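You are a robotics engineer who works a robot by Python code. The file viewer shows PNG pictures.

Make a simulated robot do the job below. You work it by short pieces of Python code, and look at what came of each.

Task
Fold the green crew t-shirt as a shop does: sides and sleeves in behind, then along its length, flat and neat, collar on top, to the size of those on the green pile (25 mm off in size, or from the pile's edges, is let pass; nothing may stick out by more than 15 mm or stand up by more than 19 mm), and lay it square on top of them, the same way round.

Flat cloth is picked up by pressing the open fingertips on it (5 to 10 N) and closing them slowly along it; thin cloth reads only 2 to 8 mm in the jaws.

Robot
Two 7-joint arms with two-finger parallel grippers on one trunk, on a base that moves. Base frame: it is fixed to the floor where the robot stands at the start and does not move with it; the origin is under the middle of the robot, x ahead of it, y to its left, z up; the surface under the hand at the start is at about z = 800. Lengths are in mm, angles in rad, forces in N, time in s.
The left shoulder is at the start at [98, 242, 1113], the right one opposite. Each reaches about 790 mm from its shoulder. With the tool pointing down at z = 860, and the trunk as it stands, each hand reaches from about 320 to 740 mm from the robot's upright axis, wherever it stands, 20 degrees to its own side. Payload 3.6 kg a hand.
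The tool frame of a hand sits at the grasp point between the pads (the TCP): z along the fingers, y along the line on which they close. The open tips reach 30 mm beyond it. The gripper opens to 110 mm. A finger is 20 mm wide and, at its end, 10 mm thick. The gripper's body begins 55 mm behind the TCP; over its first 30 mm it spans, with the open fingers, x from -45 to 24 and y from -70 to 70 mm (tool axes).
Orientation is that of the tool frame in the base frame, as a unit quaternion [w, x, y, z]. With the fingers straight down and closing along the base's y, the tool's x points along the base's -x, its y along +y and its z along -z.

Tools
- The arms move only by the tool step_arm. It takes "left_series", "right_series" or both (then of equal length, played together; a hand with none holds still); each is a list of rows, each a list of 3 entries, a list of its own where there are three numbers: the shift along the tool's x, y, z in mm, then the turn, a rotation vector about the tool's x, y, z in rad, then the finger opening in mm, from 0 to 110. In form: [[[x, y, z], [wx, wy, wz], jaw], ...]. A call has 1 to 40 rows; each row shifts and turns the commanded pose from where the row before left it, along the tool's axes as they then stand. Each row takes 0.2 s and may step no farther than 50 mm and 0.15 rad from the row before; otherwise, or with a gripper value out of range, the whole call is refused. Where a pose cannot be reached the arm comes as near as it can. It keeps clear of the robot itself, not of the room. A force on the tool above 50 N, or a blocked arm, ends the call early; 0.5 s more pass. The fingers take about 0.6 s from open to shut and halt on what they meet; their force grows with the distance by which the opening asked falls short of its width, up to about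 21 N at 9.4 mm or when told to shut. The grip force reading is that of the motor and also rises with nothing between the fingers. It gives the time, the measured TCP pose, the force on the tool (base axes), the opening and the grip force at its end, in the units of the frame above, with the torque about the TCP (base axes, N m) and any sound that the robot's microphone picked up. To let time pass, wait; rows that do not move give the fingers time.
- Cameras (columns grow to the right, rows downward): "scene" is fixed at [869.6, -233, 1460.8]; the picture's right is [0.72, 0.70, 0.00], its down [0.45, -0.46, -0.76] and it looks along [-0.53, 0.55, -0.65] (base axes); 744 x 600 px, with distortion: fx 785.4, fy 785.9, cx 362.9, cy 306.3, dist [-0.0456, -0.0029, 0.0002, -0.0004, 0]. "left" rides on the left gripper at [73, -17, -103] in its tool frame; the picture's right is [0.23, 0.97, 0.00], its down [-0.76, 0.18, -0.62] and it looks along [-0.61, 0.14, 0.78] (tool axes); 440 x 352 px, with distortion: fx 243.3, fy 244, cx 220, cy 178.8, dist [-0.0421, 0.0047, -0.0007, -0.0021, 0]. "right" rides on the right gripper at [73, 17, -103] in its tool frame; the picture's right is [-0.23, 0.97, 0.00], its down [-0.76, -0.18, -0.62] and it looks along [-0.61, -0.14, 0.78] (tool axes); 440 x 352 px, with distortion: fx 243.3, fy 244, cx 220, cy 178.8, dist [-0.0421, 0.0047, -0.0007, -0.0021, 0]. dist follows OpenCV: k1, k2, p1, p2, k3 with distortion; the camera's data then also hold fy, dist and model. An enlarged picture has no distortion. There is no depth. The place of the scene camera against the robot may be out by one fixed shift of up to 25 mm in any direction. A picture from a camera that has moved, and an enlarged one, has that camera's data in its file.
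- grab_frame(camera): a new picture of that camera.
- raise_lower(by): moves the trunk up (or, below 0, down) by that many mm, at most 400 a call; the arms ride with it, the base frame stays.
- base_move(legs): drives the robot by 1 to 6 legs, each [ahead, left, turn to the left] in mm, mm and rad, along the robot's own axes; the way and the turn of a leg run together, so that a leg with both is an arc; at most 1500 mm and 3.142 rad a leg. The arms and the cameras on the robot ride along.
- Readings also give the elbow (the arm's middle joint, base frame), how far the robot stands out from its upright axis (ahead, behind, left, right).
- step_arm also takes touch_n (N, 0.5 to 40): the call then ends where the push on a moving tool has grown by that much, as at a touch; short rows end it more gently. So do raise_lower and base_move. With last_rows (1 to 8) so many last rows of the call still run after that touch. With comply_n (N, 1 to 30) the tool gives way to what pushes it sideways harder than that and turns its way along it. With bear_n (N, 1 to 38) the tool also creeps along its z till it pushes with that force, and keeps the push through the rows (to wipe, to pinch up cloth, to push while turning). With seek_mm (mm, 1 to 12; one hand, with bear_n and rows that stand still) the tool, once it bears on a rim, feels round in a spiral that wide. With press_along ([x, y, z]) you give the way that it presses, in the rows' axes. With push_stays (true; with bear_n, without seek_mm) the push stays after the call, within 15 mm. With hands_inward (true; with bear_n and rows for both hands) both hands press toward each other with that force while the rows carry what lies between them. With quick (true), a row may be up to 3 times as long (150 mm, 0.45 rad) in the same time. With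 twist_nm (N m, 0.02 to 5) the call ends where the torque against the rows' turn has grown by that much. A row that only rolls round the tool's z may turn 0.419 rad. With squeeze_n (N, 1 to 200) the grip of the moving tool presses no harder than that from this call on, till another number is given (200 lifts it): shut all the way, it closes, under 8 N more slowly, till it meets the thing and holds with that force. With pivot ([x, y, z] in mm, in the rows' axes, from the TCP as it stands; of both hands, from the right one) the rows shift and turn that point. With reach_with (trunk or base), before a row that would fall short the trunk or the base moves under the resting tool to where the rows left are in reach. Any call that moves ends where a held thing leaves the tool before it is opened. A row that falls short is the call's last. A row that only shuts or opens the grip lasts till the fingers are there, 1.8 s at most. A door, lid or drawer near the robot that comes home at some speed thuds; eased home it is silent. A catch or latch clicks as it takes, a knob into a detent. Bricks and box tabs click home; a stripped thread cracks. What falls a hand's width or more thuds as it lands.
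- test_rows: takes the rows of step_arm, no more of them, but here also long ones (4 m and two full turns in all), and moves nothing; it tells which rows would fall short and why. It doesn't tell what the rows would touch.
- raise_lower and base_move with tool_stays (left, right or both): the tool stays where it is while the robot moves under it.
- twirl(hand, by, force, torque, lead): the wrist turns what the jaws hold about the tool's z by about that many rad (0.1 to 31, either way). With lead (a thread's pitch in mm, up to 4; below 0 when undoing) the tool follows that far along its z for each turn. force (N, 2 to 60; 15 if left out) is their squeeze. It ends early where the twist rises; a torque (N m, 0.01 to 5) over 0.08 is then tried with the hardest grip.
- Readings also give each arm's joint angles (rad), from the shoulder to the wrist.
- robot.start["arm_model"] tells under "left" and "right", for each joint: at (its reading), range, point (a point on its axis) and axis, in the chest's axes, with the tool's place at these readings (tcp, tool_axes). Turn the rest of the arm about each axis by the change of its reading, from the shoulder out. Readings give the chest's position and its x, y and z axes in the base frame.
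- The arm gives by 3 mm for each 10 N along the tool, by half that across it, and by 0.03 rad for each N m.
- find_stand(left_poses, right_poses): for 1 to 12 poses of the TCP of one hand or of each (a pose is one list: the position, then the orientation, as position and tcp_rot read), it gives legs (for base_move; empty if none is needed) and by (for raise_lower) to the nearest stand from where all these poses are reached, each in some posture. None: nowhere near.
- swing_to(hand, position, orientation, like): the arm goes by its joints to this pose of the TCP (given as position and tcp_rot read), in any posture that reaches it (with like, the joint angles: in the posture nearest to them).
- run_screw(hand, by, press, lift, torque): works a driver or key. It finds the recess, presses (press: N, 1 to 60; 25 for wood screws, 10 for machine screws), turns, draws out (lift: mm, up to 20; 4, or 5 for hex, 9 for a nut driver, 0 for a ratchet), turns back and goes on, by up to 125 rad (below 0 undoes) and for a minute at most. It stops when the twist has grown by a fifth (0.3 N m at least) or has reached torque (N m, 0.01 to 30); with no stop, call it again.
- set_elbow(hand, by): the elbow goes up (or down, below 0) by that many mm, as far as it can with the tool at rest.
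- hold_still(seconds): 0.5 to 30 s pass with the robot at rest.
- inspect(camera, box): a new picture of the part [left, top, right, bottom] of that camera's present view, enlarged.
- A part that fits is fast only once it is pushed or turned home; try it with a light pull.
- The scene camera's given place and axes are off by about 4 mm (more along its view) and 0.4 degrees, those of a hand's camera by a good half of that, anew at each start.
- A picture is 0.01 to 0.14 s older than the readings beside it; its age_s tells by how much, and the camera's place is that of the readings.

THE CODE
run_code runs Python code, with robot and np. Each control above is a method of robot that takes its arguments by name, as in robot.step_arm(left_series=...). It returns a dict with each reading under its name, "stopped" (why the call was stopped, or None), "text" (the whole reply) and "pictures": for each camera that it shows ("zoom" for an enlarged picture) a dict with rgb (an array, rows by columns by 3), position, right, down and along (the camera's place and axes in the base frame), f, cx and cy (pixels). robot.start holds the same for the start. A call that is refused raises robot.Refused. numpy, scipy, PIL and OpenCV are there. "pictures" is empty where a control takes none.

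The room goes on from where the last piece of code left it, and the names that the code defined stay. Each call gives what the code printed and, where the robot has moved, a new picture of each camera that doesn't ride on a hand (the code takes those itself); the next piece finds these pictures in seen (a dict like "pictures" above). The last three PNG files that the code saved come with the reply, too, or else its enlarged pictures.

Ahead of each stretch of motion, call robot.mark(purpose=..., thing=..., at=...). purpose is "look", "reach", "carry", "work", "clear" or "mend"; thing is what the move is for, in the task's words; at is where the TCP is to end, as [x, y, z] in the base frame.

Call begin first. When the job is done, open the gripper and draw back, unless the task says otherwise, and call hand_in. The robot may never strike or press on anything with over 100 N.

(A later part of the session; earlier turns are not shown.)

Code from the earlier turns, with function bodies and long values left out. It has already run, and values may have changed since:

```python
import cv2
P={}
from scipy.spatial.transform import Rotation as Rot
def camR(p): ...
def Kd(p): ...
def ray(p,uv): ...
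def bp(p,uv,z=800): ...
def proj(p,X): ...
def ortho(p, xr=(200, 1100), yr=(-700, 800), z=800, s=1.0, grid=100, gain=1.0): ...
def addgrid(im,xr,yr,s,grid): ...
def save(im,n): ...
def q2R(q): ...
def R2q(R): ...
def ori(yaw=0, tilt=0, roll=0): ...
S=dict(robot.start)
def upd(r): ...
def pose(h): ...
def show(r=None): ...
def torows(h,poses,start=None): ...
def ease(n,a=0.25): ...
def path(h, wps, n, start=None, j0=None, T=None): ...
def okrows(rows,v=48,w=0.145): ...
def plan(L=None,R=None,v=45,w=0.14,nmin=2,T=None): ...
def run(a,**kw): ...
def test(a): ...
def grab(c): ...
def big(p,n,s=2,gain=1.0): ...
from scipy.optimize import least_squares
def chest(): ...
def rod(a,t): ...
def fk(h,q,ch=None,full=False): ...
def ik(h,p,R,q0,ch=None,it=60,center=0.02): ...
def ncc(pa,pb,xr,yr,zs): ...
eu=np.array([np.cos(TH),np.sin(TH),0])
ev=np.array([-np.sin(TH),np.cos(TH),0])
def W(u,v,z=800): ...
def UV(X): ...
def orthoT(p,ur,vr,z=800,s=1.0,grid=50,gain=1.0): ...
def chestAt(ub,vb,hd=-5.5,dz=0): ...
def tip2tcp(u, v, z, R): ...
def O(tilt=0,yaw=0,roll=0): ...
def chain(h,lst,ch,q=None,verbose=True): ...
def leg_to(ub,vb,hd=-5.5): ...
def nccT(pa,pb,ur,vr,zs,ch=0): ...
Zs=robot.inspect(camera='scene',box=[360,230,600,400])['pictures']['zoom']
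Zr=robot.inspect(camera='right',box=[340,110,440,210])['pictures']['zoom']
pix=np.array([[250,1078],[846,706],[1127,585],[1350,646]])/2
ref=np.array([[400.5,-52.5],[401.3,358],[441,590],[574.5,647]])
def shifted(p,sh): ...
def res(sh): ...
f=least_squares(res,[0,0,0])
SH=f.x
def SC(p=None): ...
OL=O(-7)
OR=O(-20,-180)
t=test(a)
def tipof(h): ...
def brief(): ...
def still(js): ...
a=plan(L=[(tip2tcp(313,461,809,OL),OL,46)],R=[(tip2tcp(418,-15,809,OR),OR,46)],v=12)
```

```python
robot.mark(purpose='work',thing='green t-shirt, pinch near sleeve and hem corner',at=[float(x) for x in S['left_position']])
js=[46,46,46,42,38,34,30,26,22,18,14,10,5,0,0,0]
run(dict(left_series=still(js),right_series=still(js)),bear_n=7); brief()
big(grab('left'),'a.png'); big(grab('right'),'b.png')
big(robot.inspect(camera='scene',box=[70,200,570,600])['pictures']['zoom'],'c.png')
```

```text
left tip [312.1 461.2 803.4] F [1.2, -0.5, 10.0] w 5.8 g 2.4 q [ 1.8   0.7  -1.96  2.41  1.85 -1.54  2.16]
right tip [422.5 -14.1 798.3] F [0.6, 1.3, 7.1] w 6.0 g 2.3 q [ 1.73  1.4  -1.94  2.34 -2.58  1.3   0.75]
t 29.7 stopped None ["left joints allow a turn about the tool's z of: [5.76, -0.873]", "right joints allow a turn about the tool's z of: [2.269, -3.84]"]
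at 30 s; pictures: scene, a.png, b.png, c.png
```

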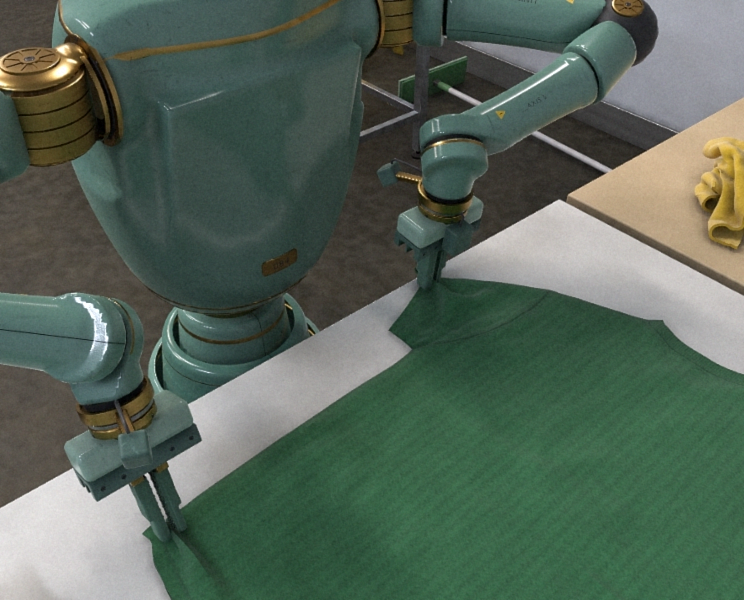

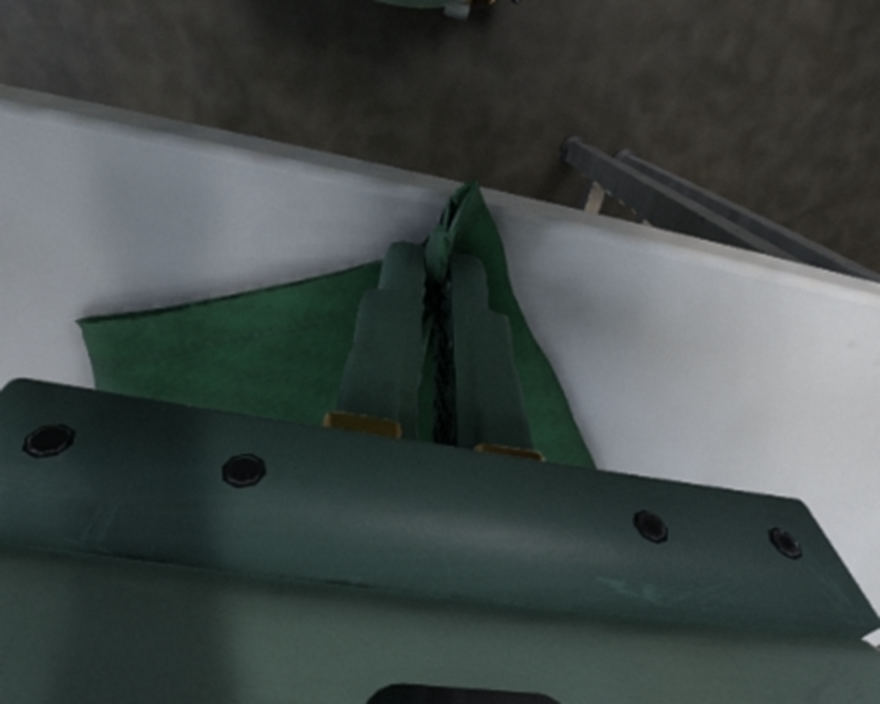

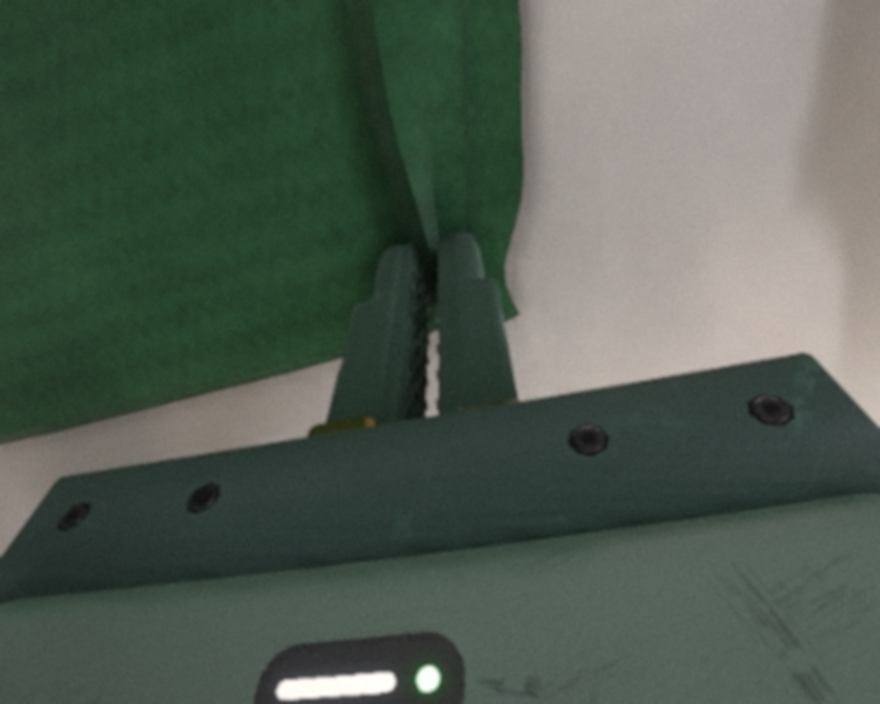

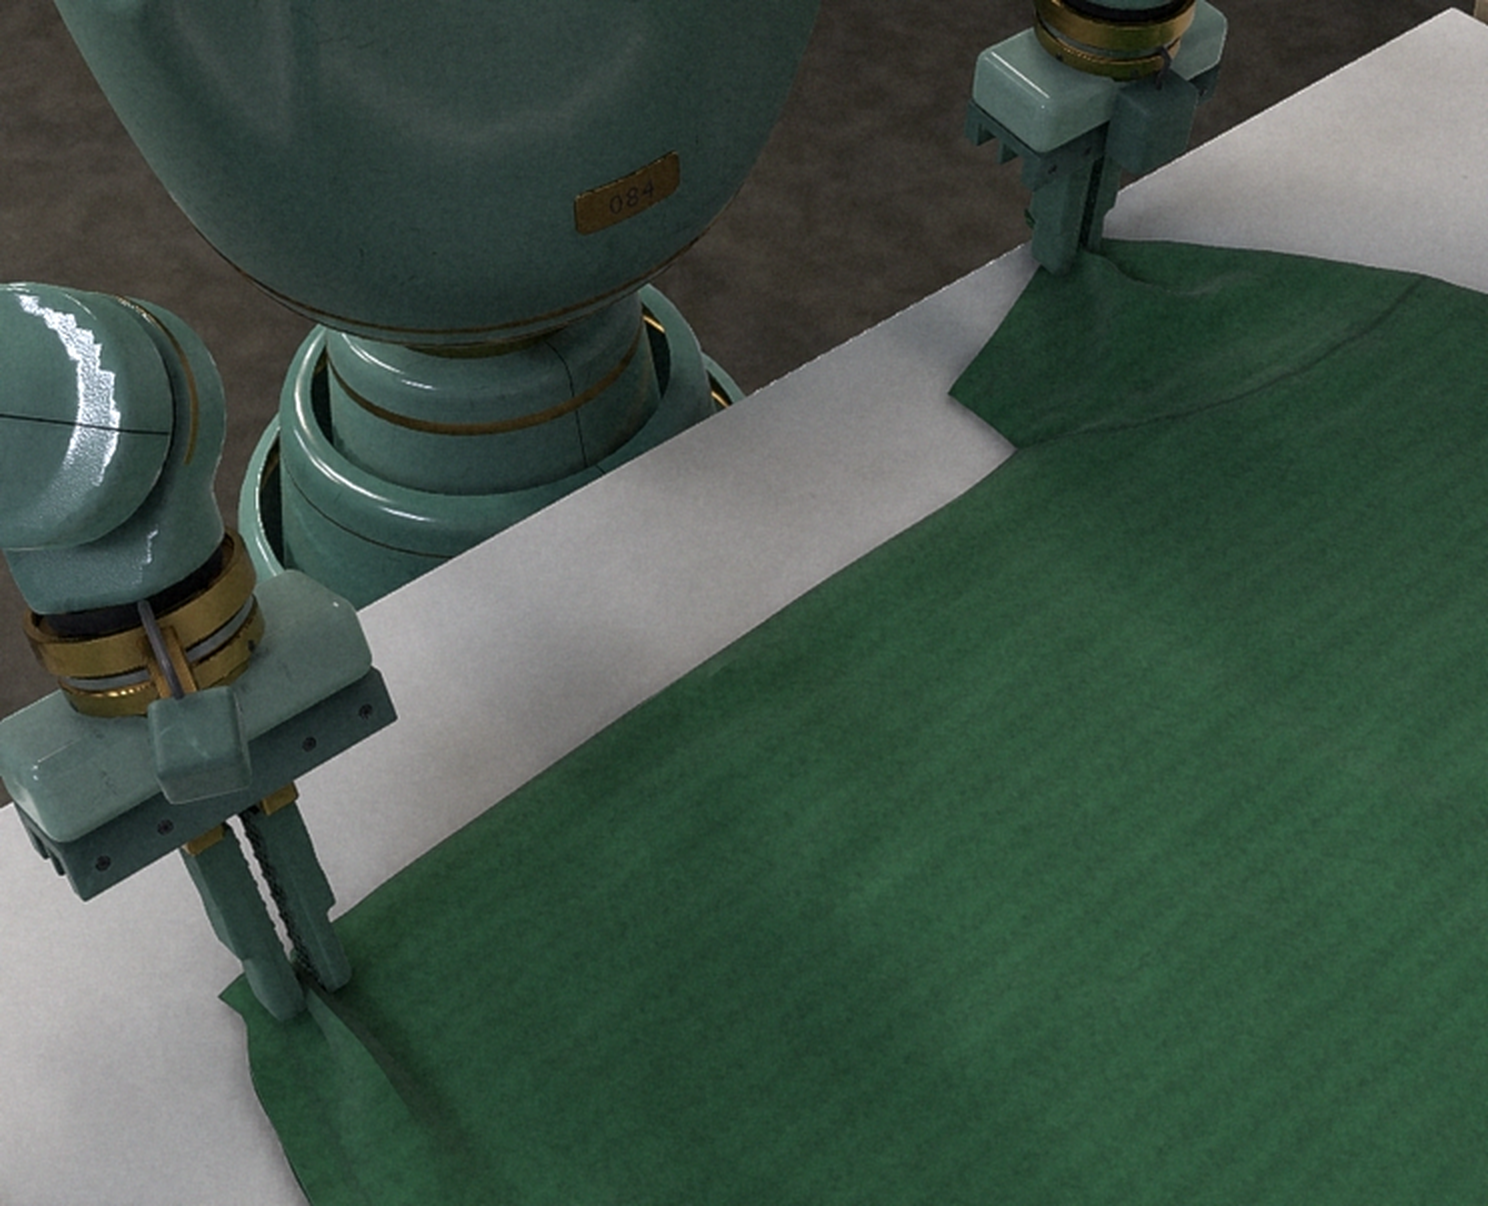

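```python
sc=SC(); 
A=orthoT(sc,(250,900),(-150,750),802,1.6); B=orthoT(SC(P['scene']),(250,900),(-150,750),802,1.6,0)
g=(B[...,1].astype(int)-B[...,0])>20
cs,_=cv2.findContours(cv2.morphologyEx(g.astype(np.uint8),cv2.MORPH_OPEN,np.ones((5,5))),cv2.RETR_EXTERNAL,cv2.CHAIN_APPROX_NONE)
A=np.ascontiguousarray(A); cv2.drawContours(A,[max(cs,key=len)],-1,(255,0,255),1); save(A,'a.png')
print(S['text'])
```

```text
time: 29.7
left_position: [355.7, 429.3, 833.5]
left_tcp_rot: [-0.059, 0.049, 0.997, 0.0]
left_ft_force: [1.2, -0.5, 10.0]
left_mean force: [1.17, -0.18, 6.81]
left_ft_torque: [-0.09, 0.01, 0.0]
left_width: 5.8
left_grip_force: 2.4
left_joint angles: [1.798, 0.696, -1.958, 2.407, 1.854, -1.536, 2.157]
left_elbow: [425.0, 701.0, 1103.9]
right_position: [415.3, -54.1, 828.8]
right_tcp_rot: [0.01, 0.983, -0.044, 0.178]
right_ft_force: [0.6, 1.3, 7.1]
right_mean force: [-0.14, 0.63, 7.2]
right_ft_torque: [0.0, -0.08, -0.02]
right_width: 6.0
right_grip_force: 2.3
right_joint angles: [1.733, 1.4, -1.936, 2.342, -2.581, 1.3, 0.749]
right_elbow: [157.1, -243.0, 1098.0]
left joints allow a turn about the tool's z of: [5.76, -0.873]
right joints allow a turn about the tool's z of: [2.269, -3.84]
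trunk travel left (down, up): [-230.0, 533.0]
robot x, y, heading: [32.2, 314.0, -0.09]
stands out: [470.0, 280.0, 490.0, 610.0]
chest position: [109.7, 308.1, 1116.7]
chest axes: [[0.9718, -0.0923, -0.2171], [0.0945, 0.9955, -0.0001], [0.2162, -0.0204, 0.9761]]
at 30 s; pictures: a.png
```

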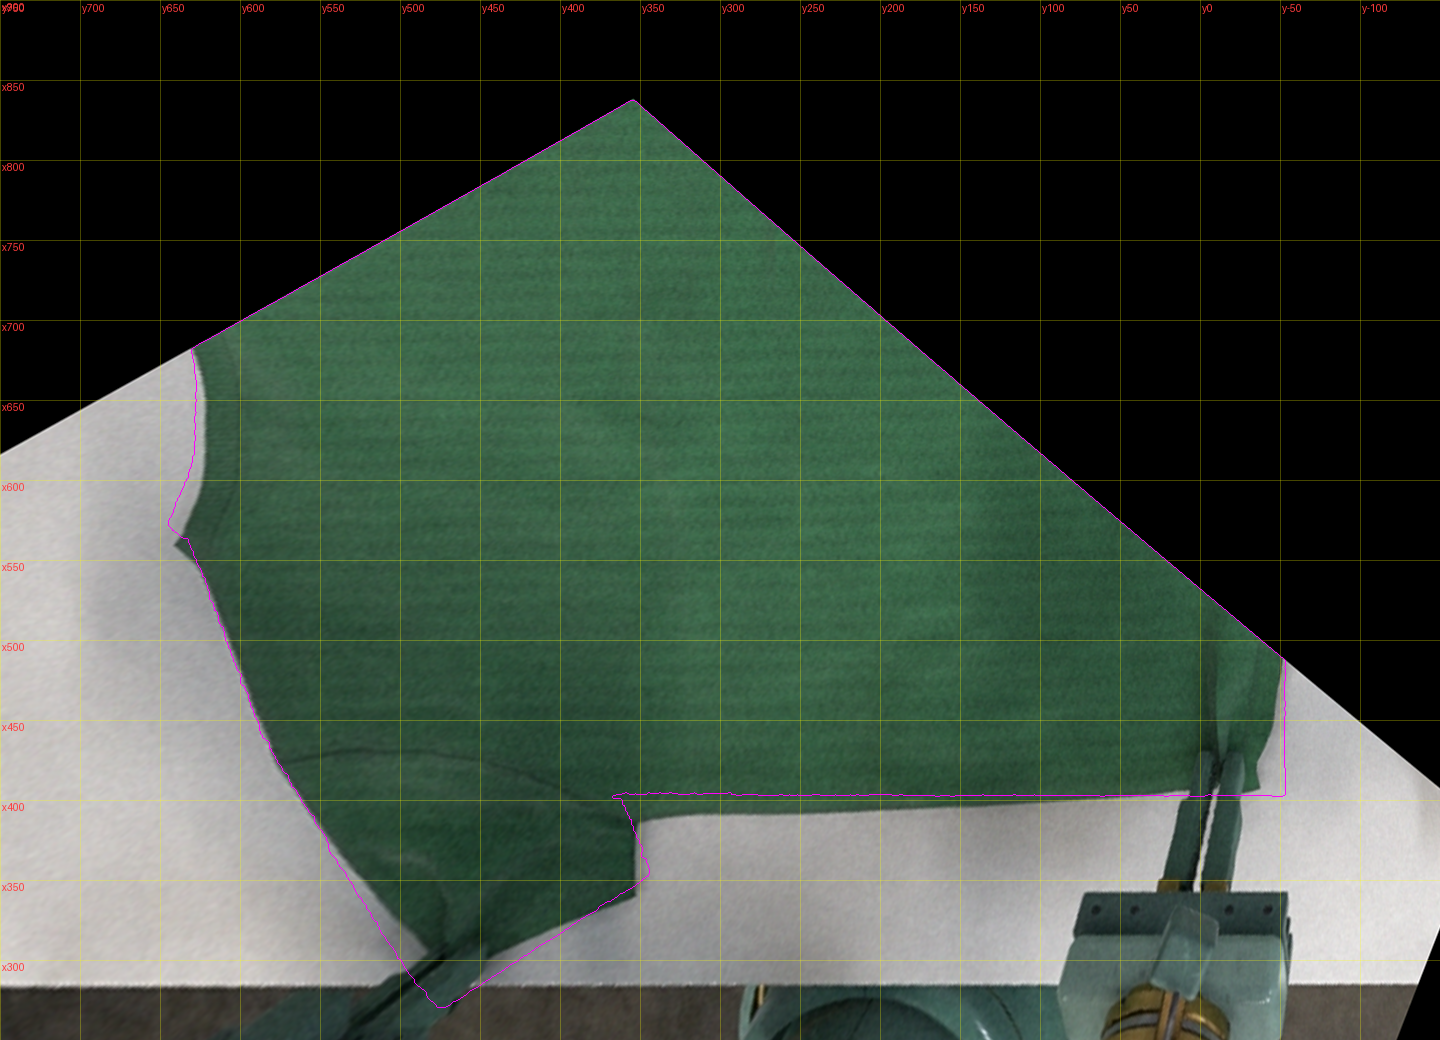

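```python
def WP(u,v,z,R,j=0): return (tip2tcp(u,v,z,R),R,j)
L=[WP(338,462,858,O(-7)),WP(402,463,928,O(-5)),WP(492,465,958,O(-3))]
R_=[WP(435,-14,828,O(-16,180)),WP(468,-13,862,O(-8,180)),WP(514,-12,878,O(0,180))]
a=plan(L=L,R=R_,v=24,T=[0,60,155,250]); print(len(a['left_series'])); t=test(a)
if 'every row' in t['text']:
    robot.mark(purpose='work',thing='green t-shirt, fold near side in',at=[float(x) for x in W(665,470,850)])
    run(a); brief()
    big(grab('left'),'a.png'); big(grab('right'),'b.png'); big(grab('scene'),'c.png')
```

```text
14
every row is in reach
left tip [491.7 464.8 955.1] F [0.4, -0.2, -0.5] w 4.1 g 21.6 q [ 2.12  0.61 -1.8   1.8   2.45 -1.82  1.71]
right tip [514.7 -12.8 873.5] F [-0.2, 0.4, 0.0] w 2.6 g 21.0 q [ 1.93  1.04 -1.81  1.77 -2.06  1.74  0.19]
t 33.5 stopped None ["left joints allow a turn about the tool's z of: [5.411, -1.92]", "right joints allow a turn about the tool's z of: [3.316, -3.142]"]
at 34 s; pictures: scene, a.png, b.png, c.png
```

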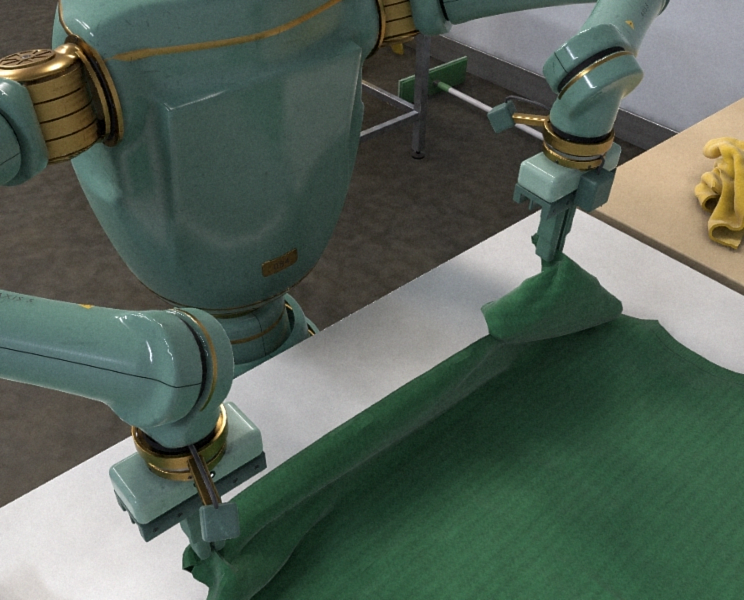

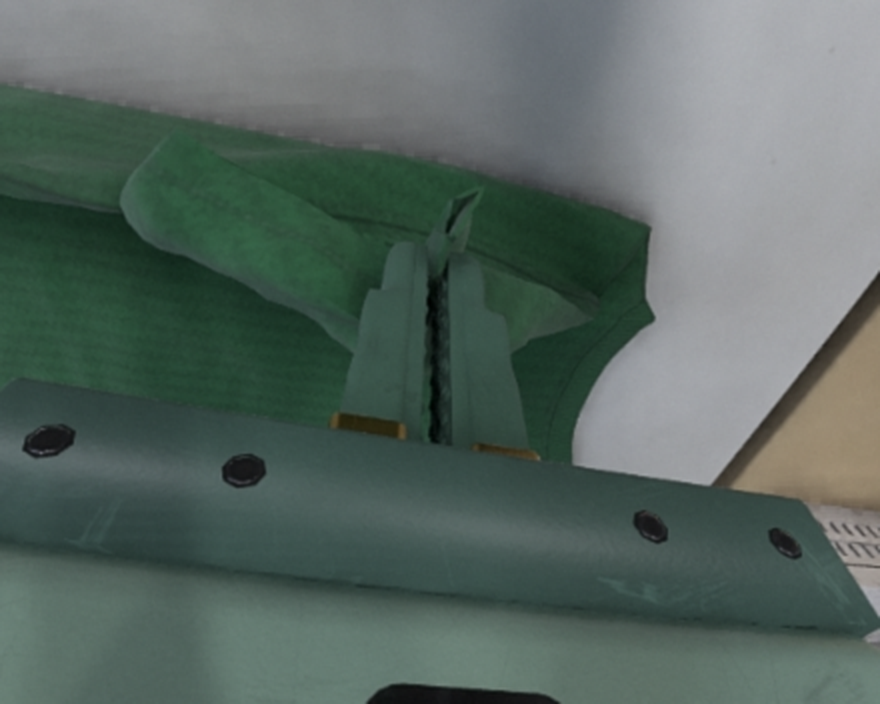

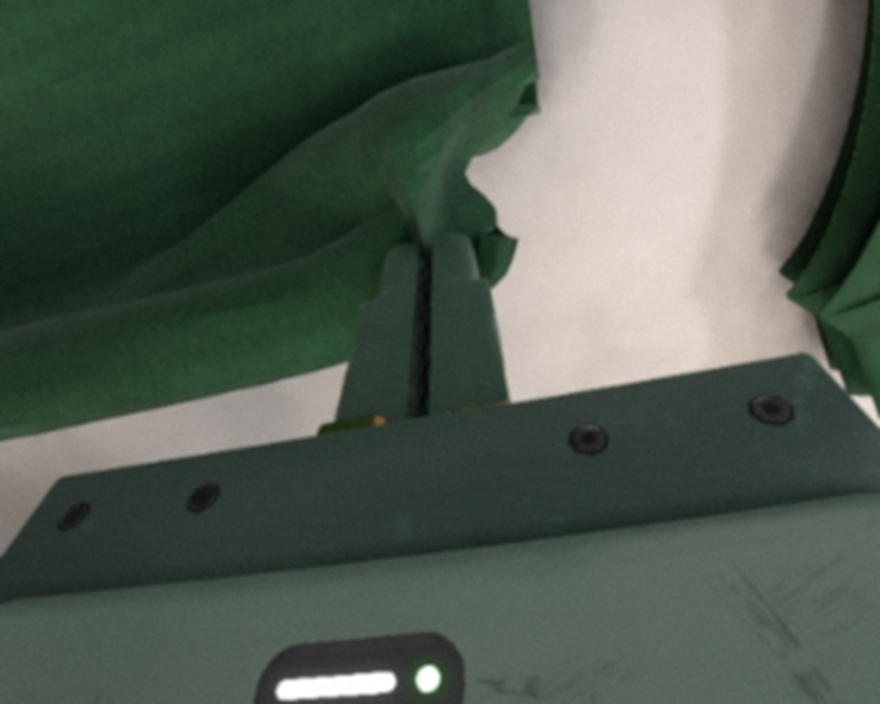

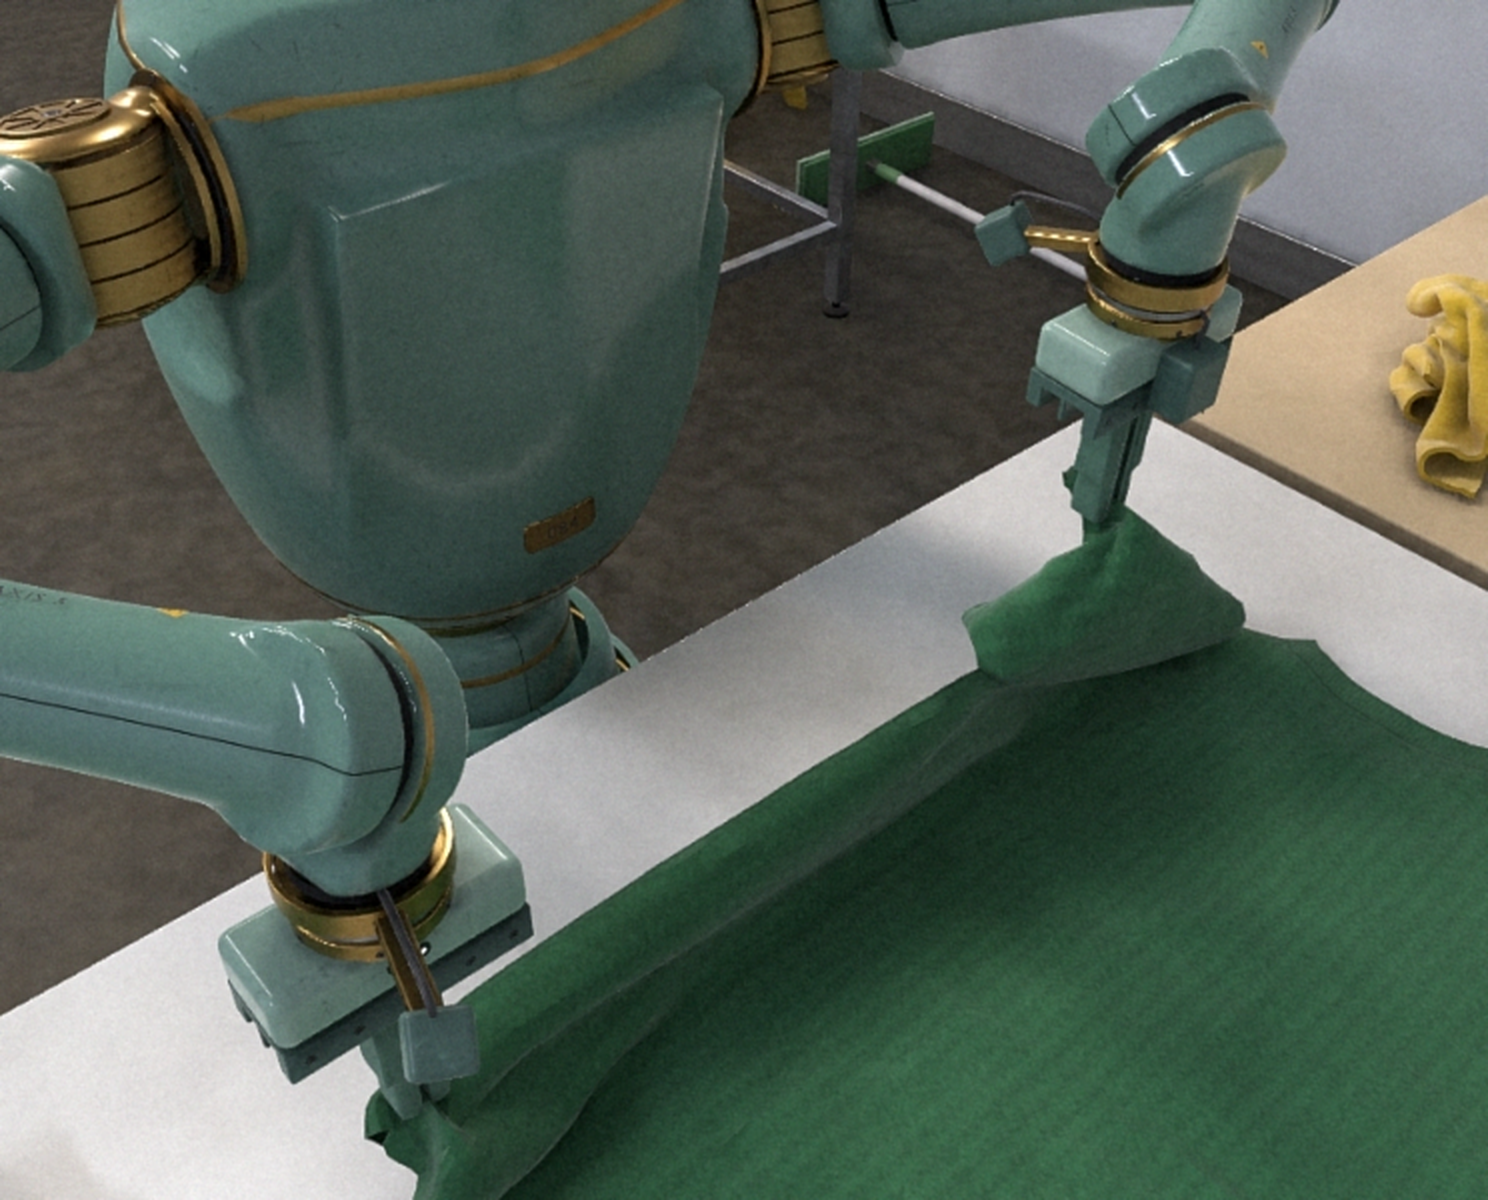

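```python
def tri(rays):
    A=np.zeros((3,3));b=np.zeros(3)
    for o,d in rays: M=np.eye(3)-np.outer(d,d);A+=M;b+=M@o
    X=np.linalg.solve(A,b); return X,[round(float(np.linalg.norm(np.cross(X-o,d))),1) for o,d in rays]
def inrobot(p,uv,b):
    Rz=Rot.from_euler('z',-b[2]); return Rz.apply(np.array(p['position'])-[b[0],b[1],0]),Rz.apply(ray(p,[uv])[0])
s0=SC(P['scene']); s1=SC()
print('plate',tri([inrobot(s0,(74.7,359.5),(-1.1,1,0.001)),inrobot(s1,(279.5,262.5),(32.2,314,-0.094))]))
# draw candidate circles about the robot's axis
im=np.ascontiguousarray(cv2.resize(s1['rgb'],None,fx=2,fy=2))
for z,r,c in [(800,100,(255,0,0)),(750,100,(255,255,0)),(700,100,(0,255,255)),(600,150,(255,0,255))]:
    t=np.linspace(0,6.28,60); pts=proj(s1,np.c_[32+r*np.cos(t),314+r*np.sin(t),np.full(60,z)])*2
    cv2.polylines(im,[pts.astype(np.int32)],True,c,1)
save(im[300:900,100:900],'a.png')
save(orthoT(s1,(350,800),(-150,750),802,1.6),'b.png')
PL=grab('left');PR=grab('right')
save(np.hstack([orthoT(PL,(400,750),(250,700),803,1.6,gain=1.5),orthoT(PR,(400,750),(-150,200),799,1.6,gain=1.5)]),'c.png')
```

```text
plate (array([157.64177462,  -2.55765281, 826.09563348]), [0.2, 0.2])
at 34 s; pictures: a.png, b.png, c.png
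```

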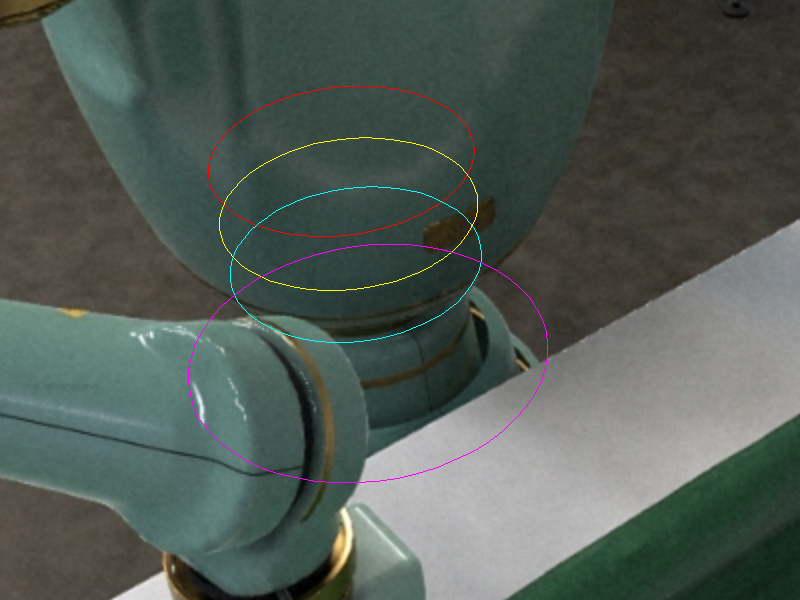

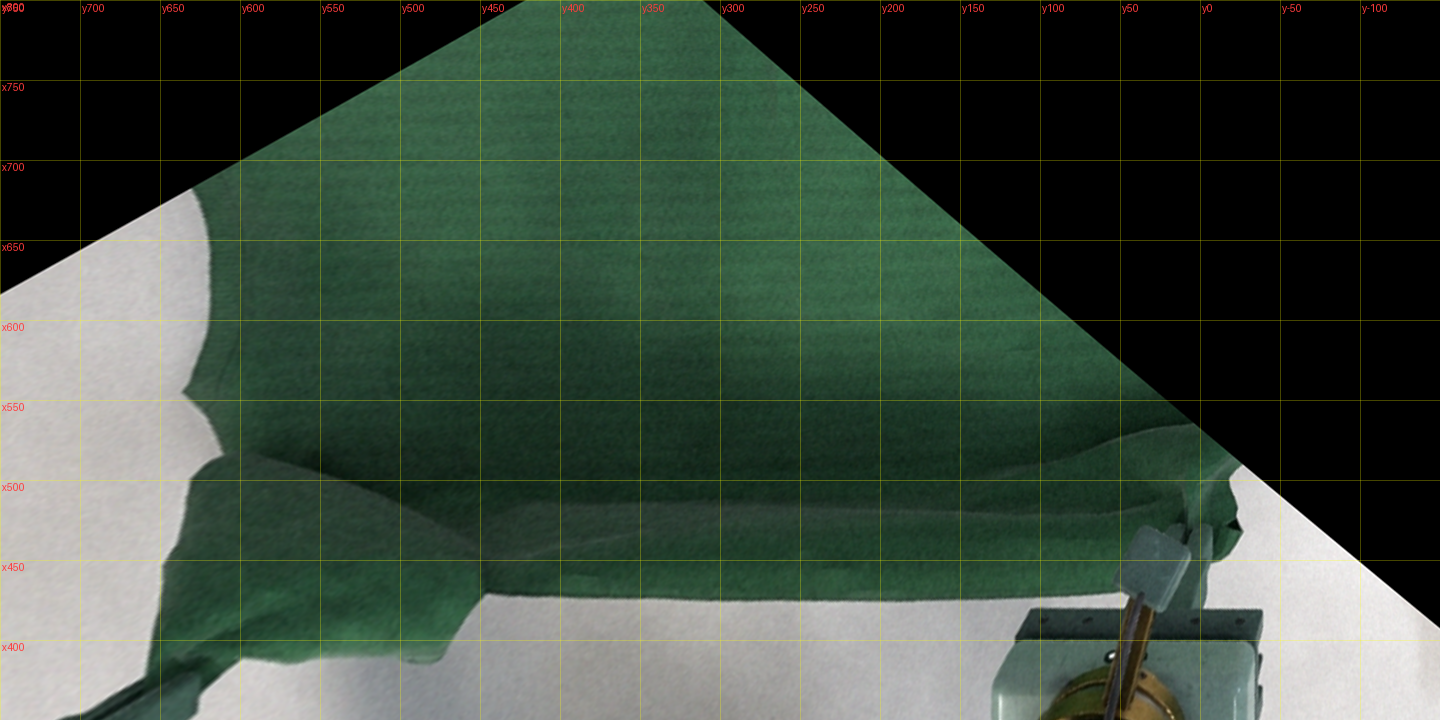

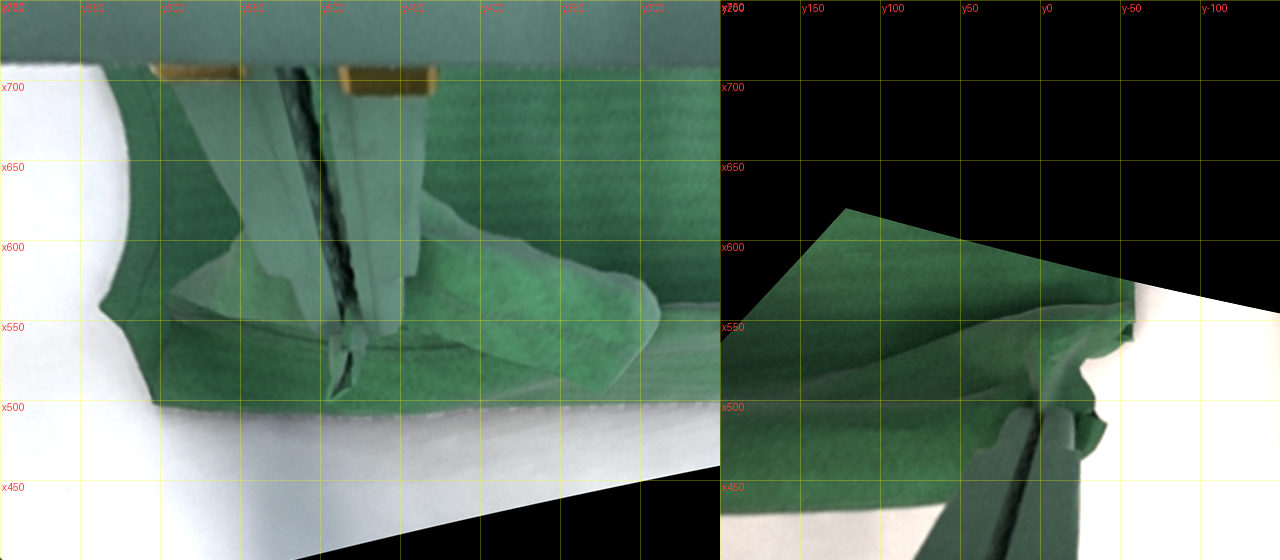

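```python
ch=chestAt(80,316)
ql,_=chain('left',[(tip2tcp(492,465,958,O(-3)),O(-3)),(tip2tcp(570,467,910,O(-35)),O(-35)),(tip2tcp(640,469,850,O(-32)),O(-32)),(tip2tcp(675,470,820,O(-24)),O(-24))],ch)
qr,_=chain('right',[(tip2tcp(514,-12,878,O(0,180)),O(0,180)),(tip2tcp(545,-12,866,O(45,180)),O(45,180)),(tip2tcp(585,-11,835,O(50,180)),O(50,180)),(tip2tcp(605,-10,820,O(45,180)),O(45,180))],ch)
lg=leg_to(80,316); print(lg)
r=upd(robot.base_move(legs=[lg],tool_stays='both')); brief(); print(S['robot x, y, heading'],UV(np.r_[S['robot x, y, heading'][:2],0]))
```

```text
left [492.4 465.  988. ] [ 2.13  0.72 -1.74  2.12  2.44 -1.81  1.94] err 0.0 elb [ 417.9  741.4 1194.2]
  left [581.5 467.  938.6] [ 1.74  0.5  -1.54  1.28  2.84 -2.41  1.82] err 53.9 elb [ 465.2  680.6 1099. ]
  left [650.  469.  879.2] [ 1.66  0.18 -1.57  0.69  2.8  -2.54  1.56] err 46.4 elb [ 487.1  584.  1073.6]
  left [680.8 470.  850.3] [ 1.58  0.1  -1.35  0.54  2.37 -2.39  1.35] err 0.0 elb [ 485.1  561.4 1054.2]
  right [514. -12. 908.] [ 1.9   1.24 -1.75  2.11 -2.14  1.8   0.3 ] err 0.0 elb [ 305.8 -211.6 1121.8]
  right [561.3 -12.  892.2] [ 1.92  0.65 -2.15  1.17 -1.88  2.42 -0.52] err 0.0 elb [ 439.7  -96.5 1131.9]
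  right [603.5 -11.  859.6] [ 1.75  0.34 -2.35  0.56 -1.98  2.72 -1.09] err 0.0 elb [ 477.6  -10.5 1082.1]
  right [621.3 -10.  846.2] [ 1.69  0.3  -2.25  0.41 -2.04  2.67 -1.09] err 0.0 elb [ 479.     4.2 1064.5]
[78.04465195310613, 0.1254968852538536, -0.005993108859688123]
left tip [489.7 465.1 955.2] F [0.3, 0.0, -0.3] w 4.1 g 20.5 q [ 2.18  0.71 -1.8   2.13  2.43 -1.76  1.91]
right tip [513.5 -13.7 874.3] F [-0.1, 0.3, 0.1] w 2.6 g 21.0 q [ 1.98  1.22 -1.85  2.09 -2.1   1.75  0.32]
t 36.0 stopped None []
[108.9, 312.7, -0.101] [ 78.4 321.7   0. ]
at 36 s; pictures: scene
```

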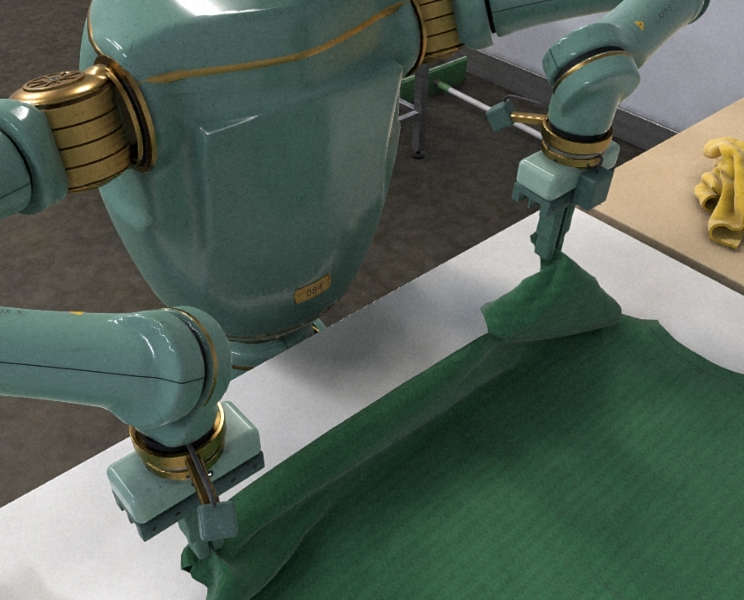

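```python
L=[WP(530,466,945,O(-14)),WP(580,467,903,O(-22)),WP(628,469,858,O(-24))]
R_=[WP(520,-14,882,O(30,180)),WP(542,-14,868,O(48,180)),WP(570,-14,842,O(50,180))]
a=plan(L=L,R=R_,v=22,w=0.13,T=[0,1.2,2.2,3]); print(len(a['left_series'])); t=test(a)
if 'every row' in t['text']:
    run(a); brief()
    PL=grab('left');PR=grab('right'); s1=SC()
    save(np.hstack([cv2.resize(PL['rgb'],None,fx=1.7,fy=1.7),cv2.resize(PR['rgb'],None,fx=1.7,fy=1.7)]),'a.png'); big(s1,'b.png')
    save(orthoT(s1,(350,800),(-150,750),808,1.6),'c.png')
```

```text
14
every row is in reach
left tip [628.  469.  858.3] F [1.3, 0.6, -1.5] w 4.1 g 21.6 q [ 1.84  0.35 -1.86  1.1   2.7  -2.05  1.4 ]
right tip [570.2 -13.1 841.9] F [-0.3, 0.2, -0.6] w 2.6 g 20.9 q [ 1.83  0.42 -2.35  0.76 -1.84  2.57 -0.88]
t 39.9 stopped None ["left joints allow a turn about the tool's z of: [5.061, -1.745]", "right joints allow a turn about the tool's z of: [4.014, -2.094]"]
at 40 s; pictures: scene, a.png, b.png, c.png
```

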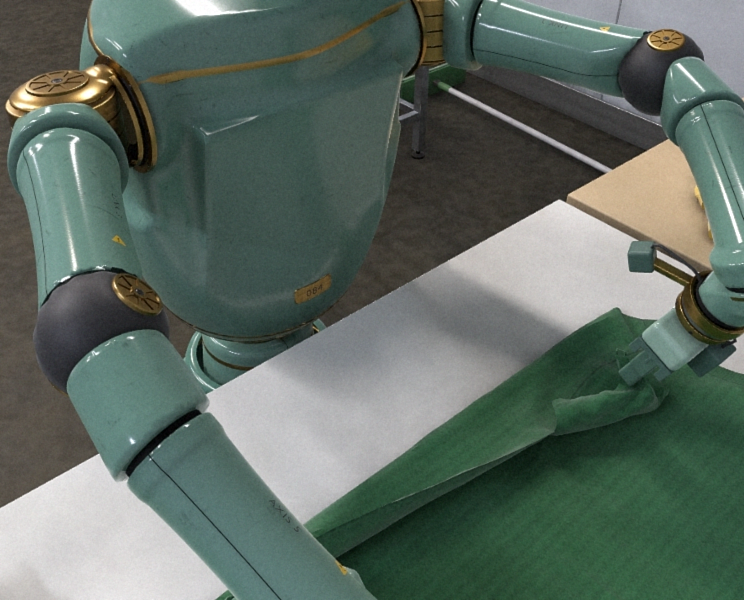

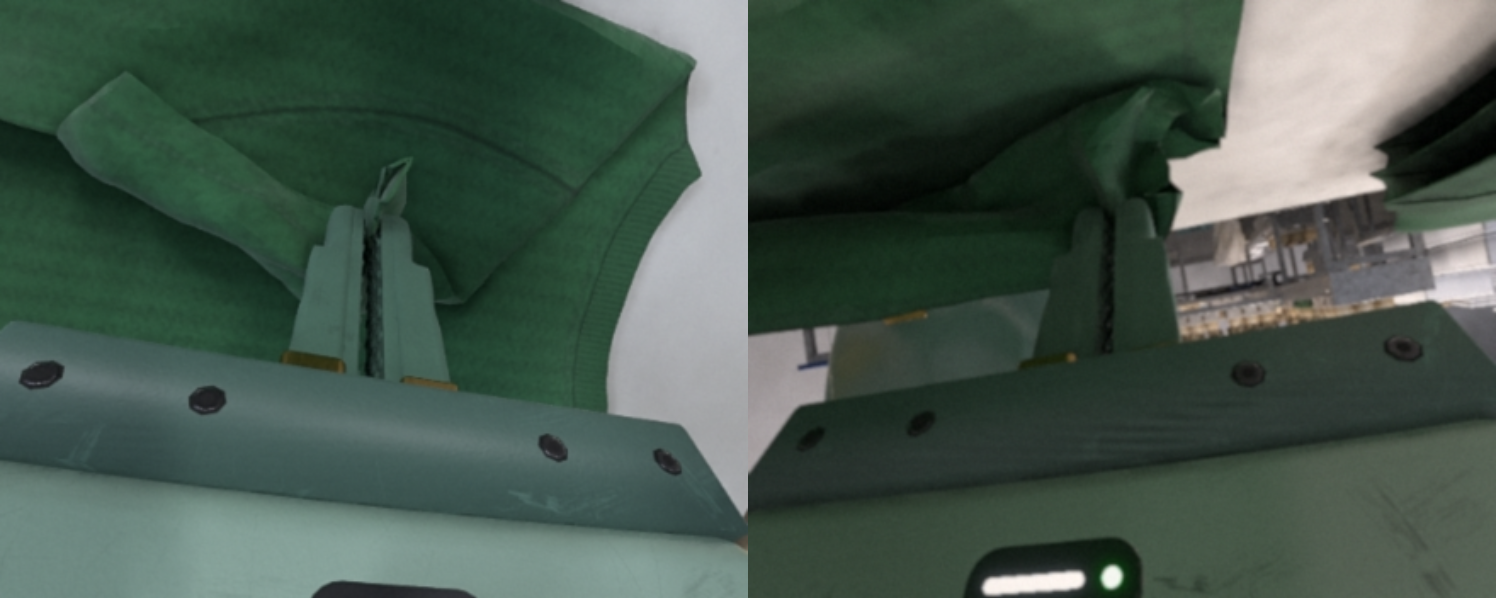

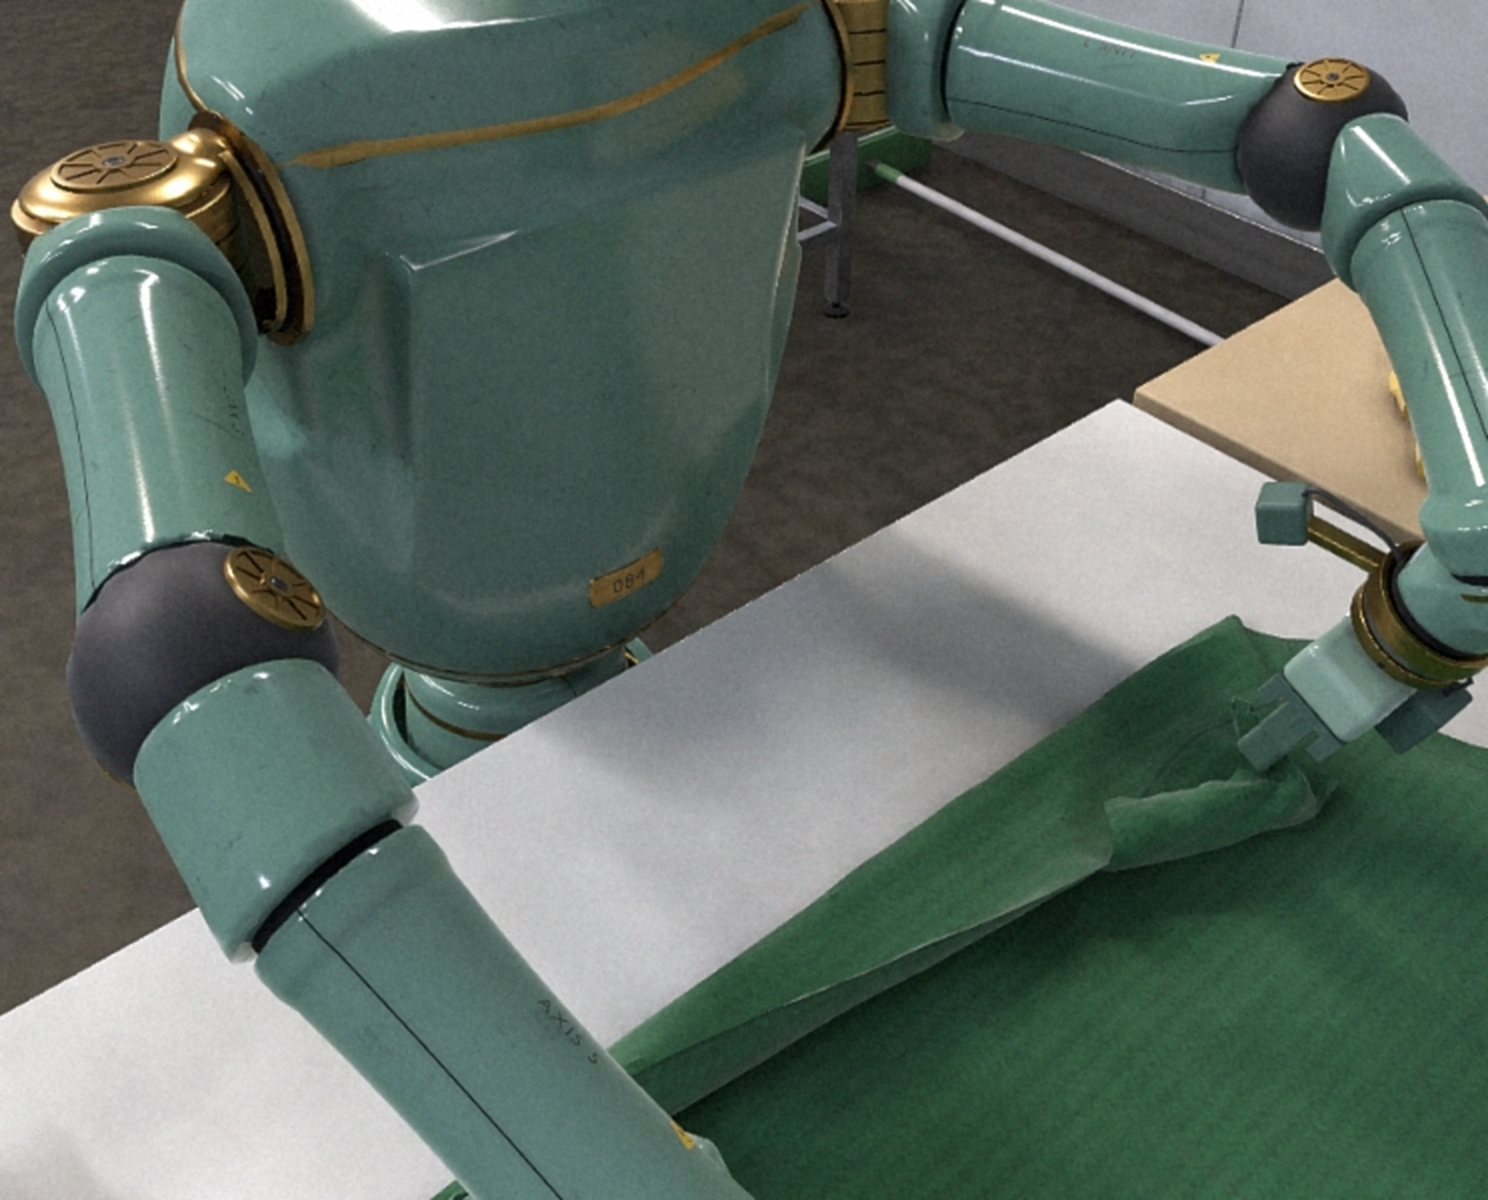

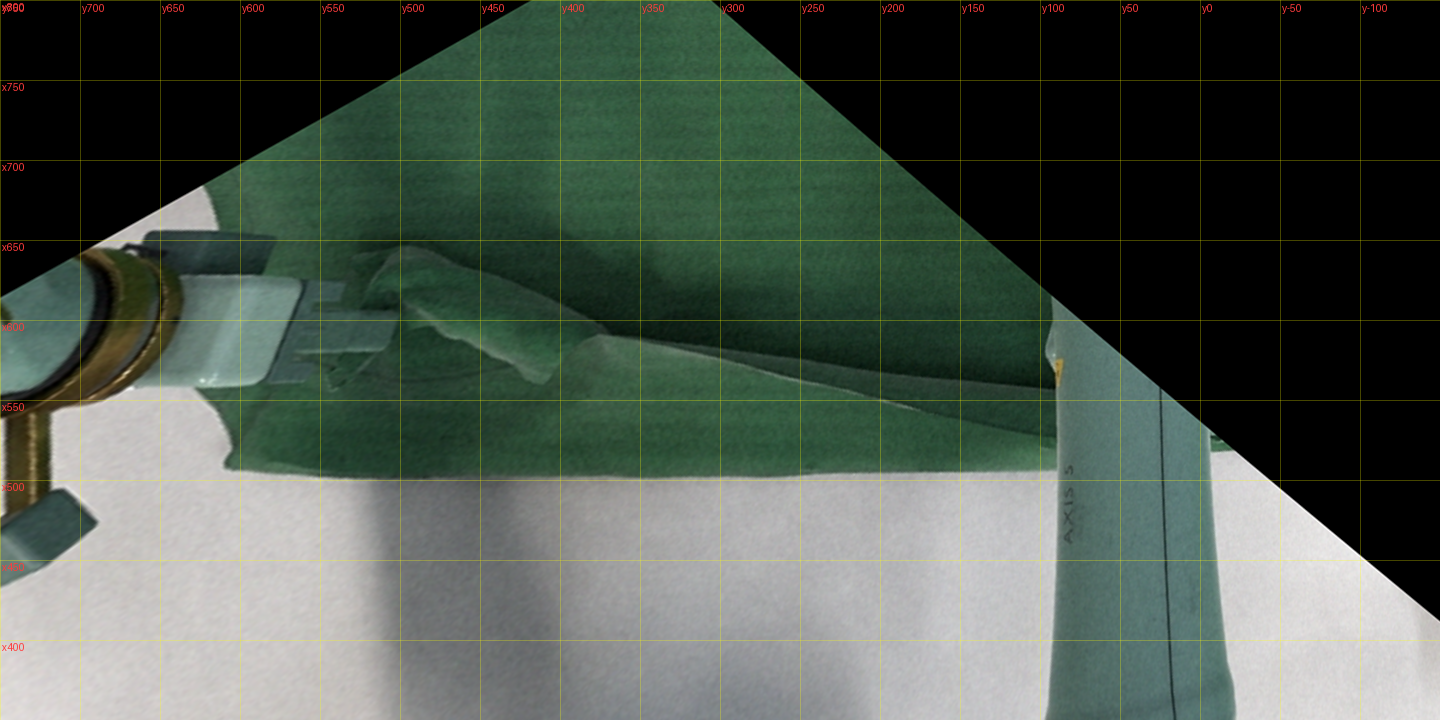

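```python
def views(ur=(350,800),vr=(-150,750),z=808,gain=1.3):
    global PL,PR,s1
    PL=grab('left');PR=grab('right'); s1=SC()
    save(np.clip(np.hstack([cv2.resize(PL['rgb'],None,fx=1.7,fy=1.7),cv2.resize(PR['rgb'],None,fx=1.7,fy=1.7)])*gain,0,255).astype(np.uint8),'a.png'); big(s1,'b.png',gain=1.15)
    save(orthoT(s1,ur,vr,z,1.6,gain=1.15),'c.png')
L=[WP(655,471,838,O(-24)),WP(678,472,824,O(-22))]
R_=[WP(592,-15,828,O(47,180)),WP(610,-16,818,O(42,180))]
a=plan(L=L,R=R_,v=12,w=0.13,T=[0,1.2,2.2]); print(len(a['left_series'])); t=test(a)
if 'every row' in t['text']:
    run(a); brief(); views()
```

```text
7
every row is in reach
left tip [678.1 471.5 823.7] F [1.3, 0.2, -0.9] w 4.1 g 21.2 q [ 1.68  0.14 -1.68  0.6   2.56 -2.19  1.24]
right tip [609.1 -15.9 818.1] F [-0.1, 0.7, -0.5] w 2.6 g 20.7 q [ 1.72  0.29 -2.37  0.42 -1.83  2.53 -1.  ]
t 43.0 stopped None ["left joints allow a turn about the tool's z of: [4.538, -1.92]", "right joints allow a turn about the tool's z of: [4.189, -1.92]"]
at 43 s; pictures: scene, a.png, b.png, c.png
```

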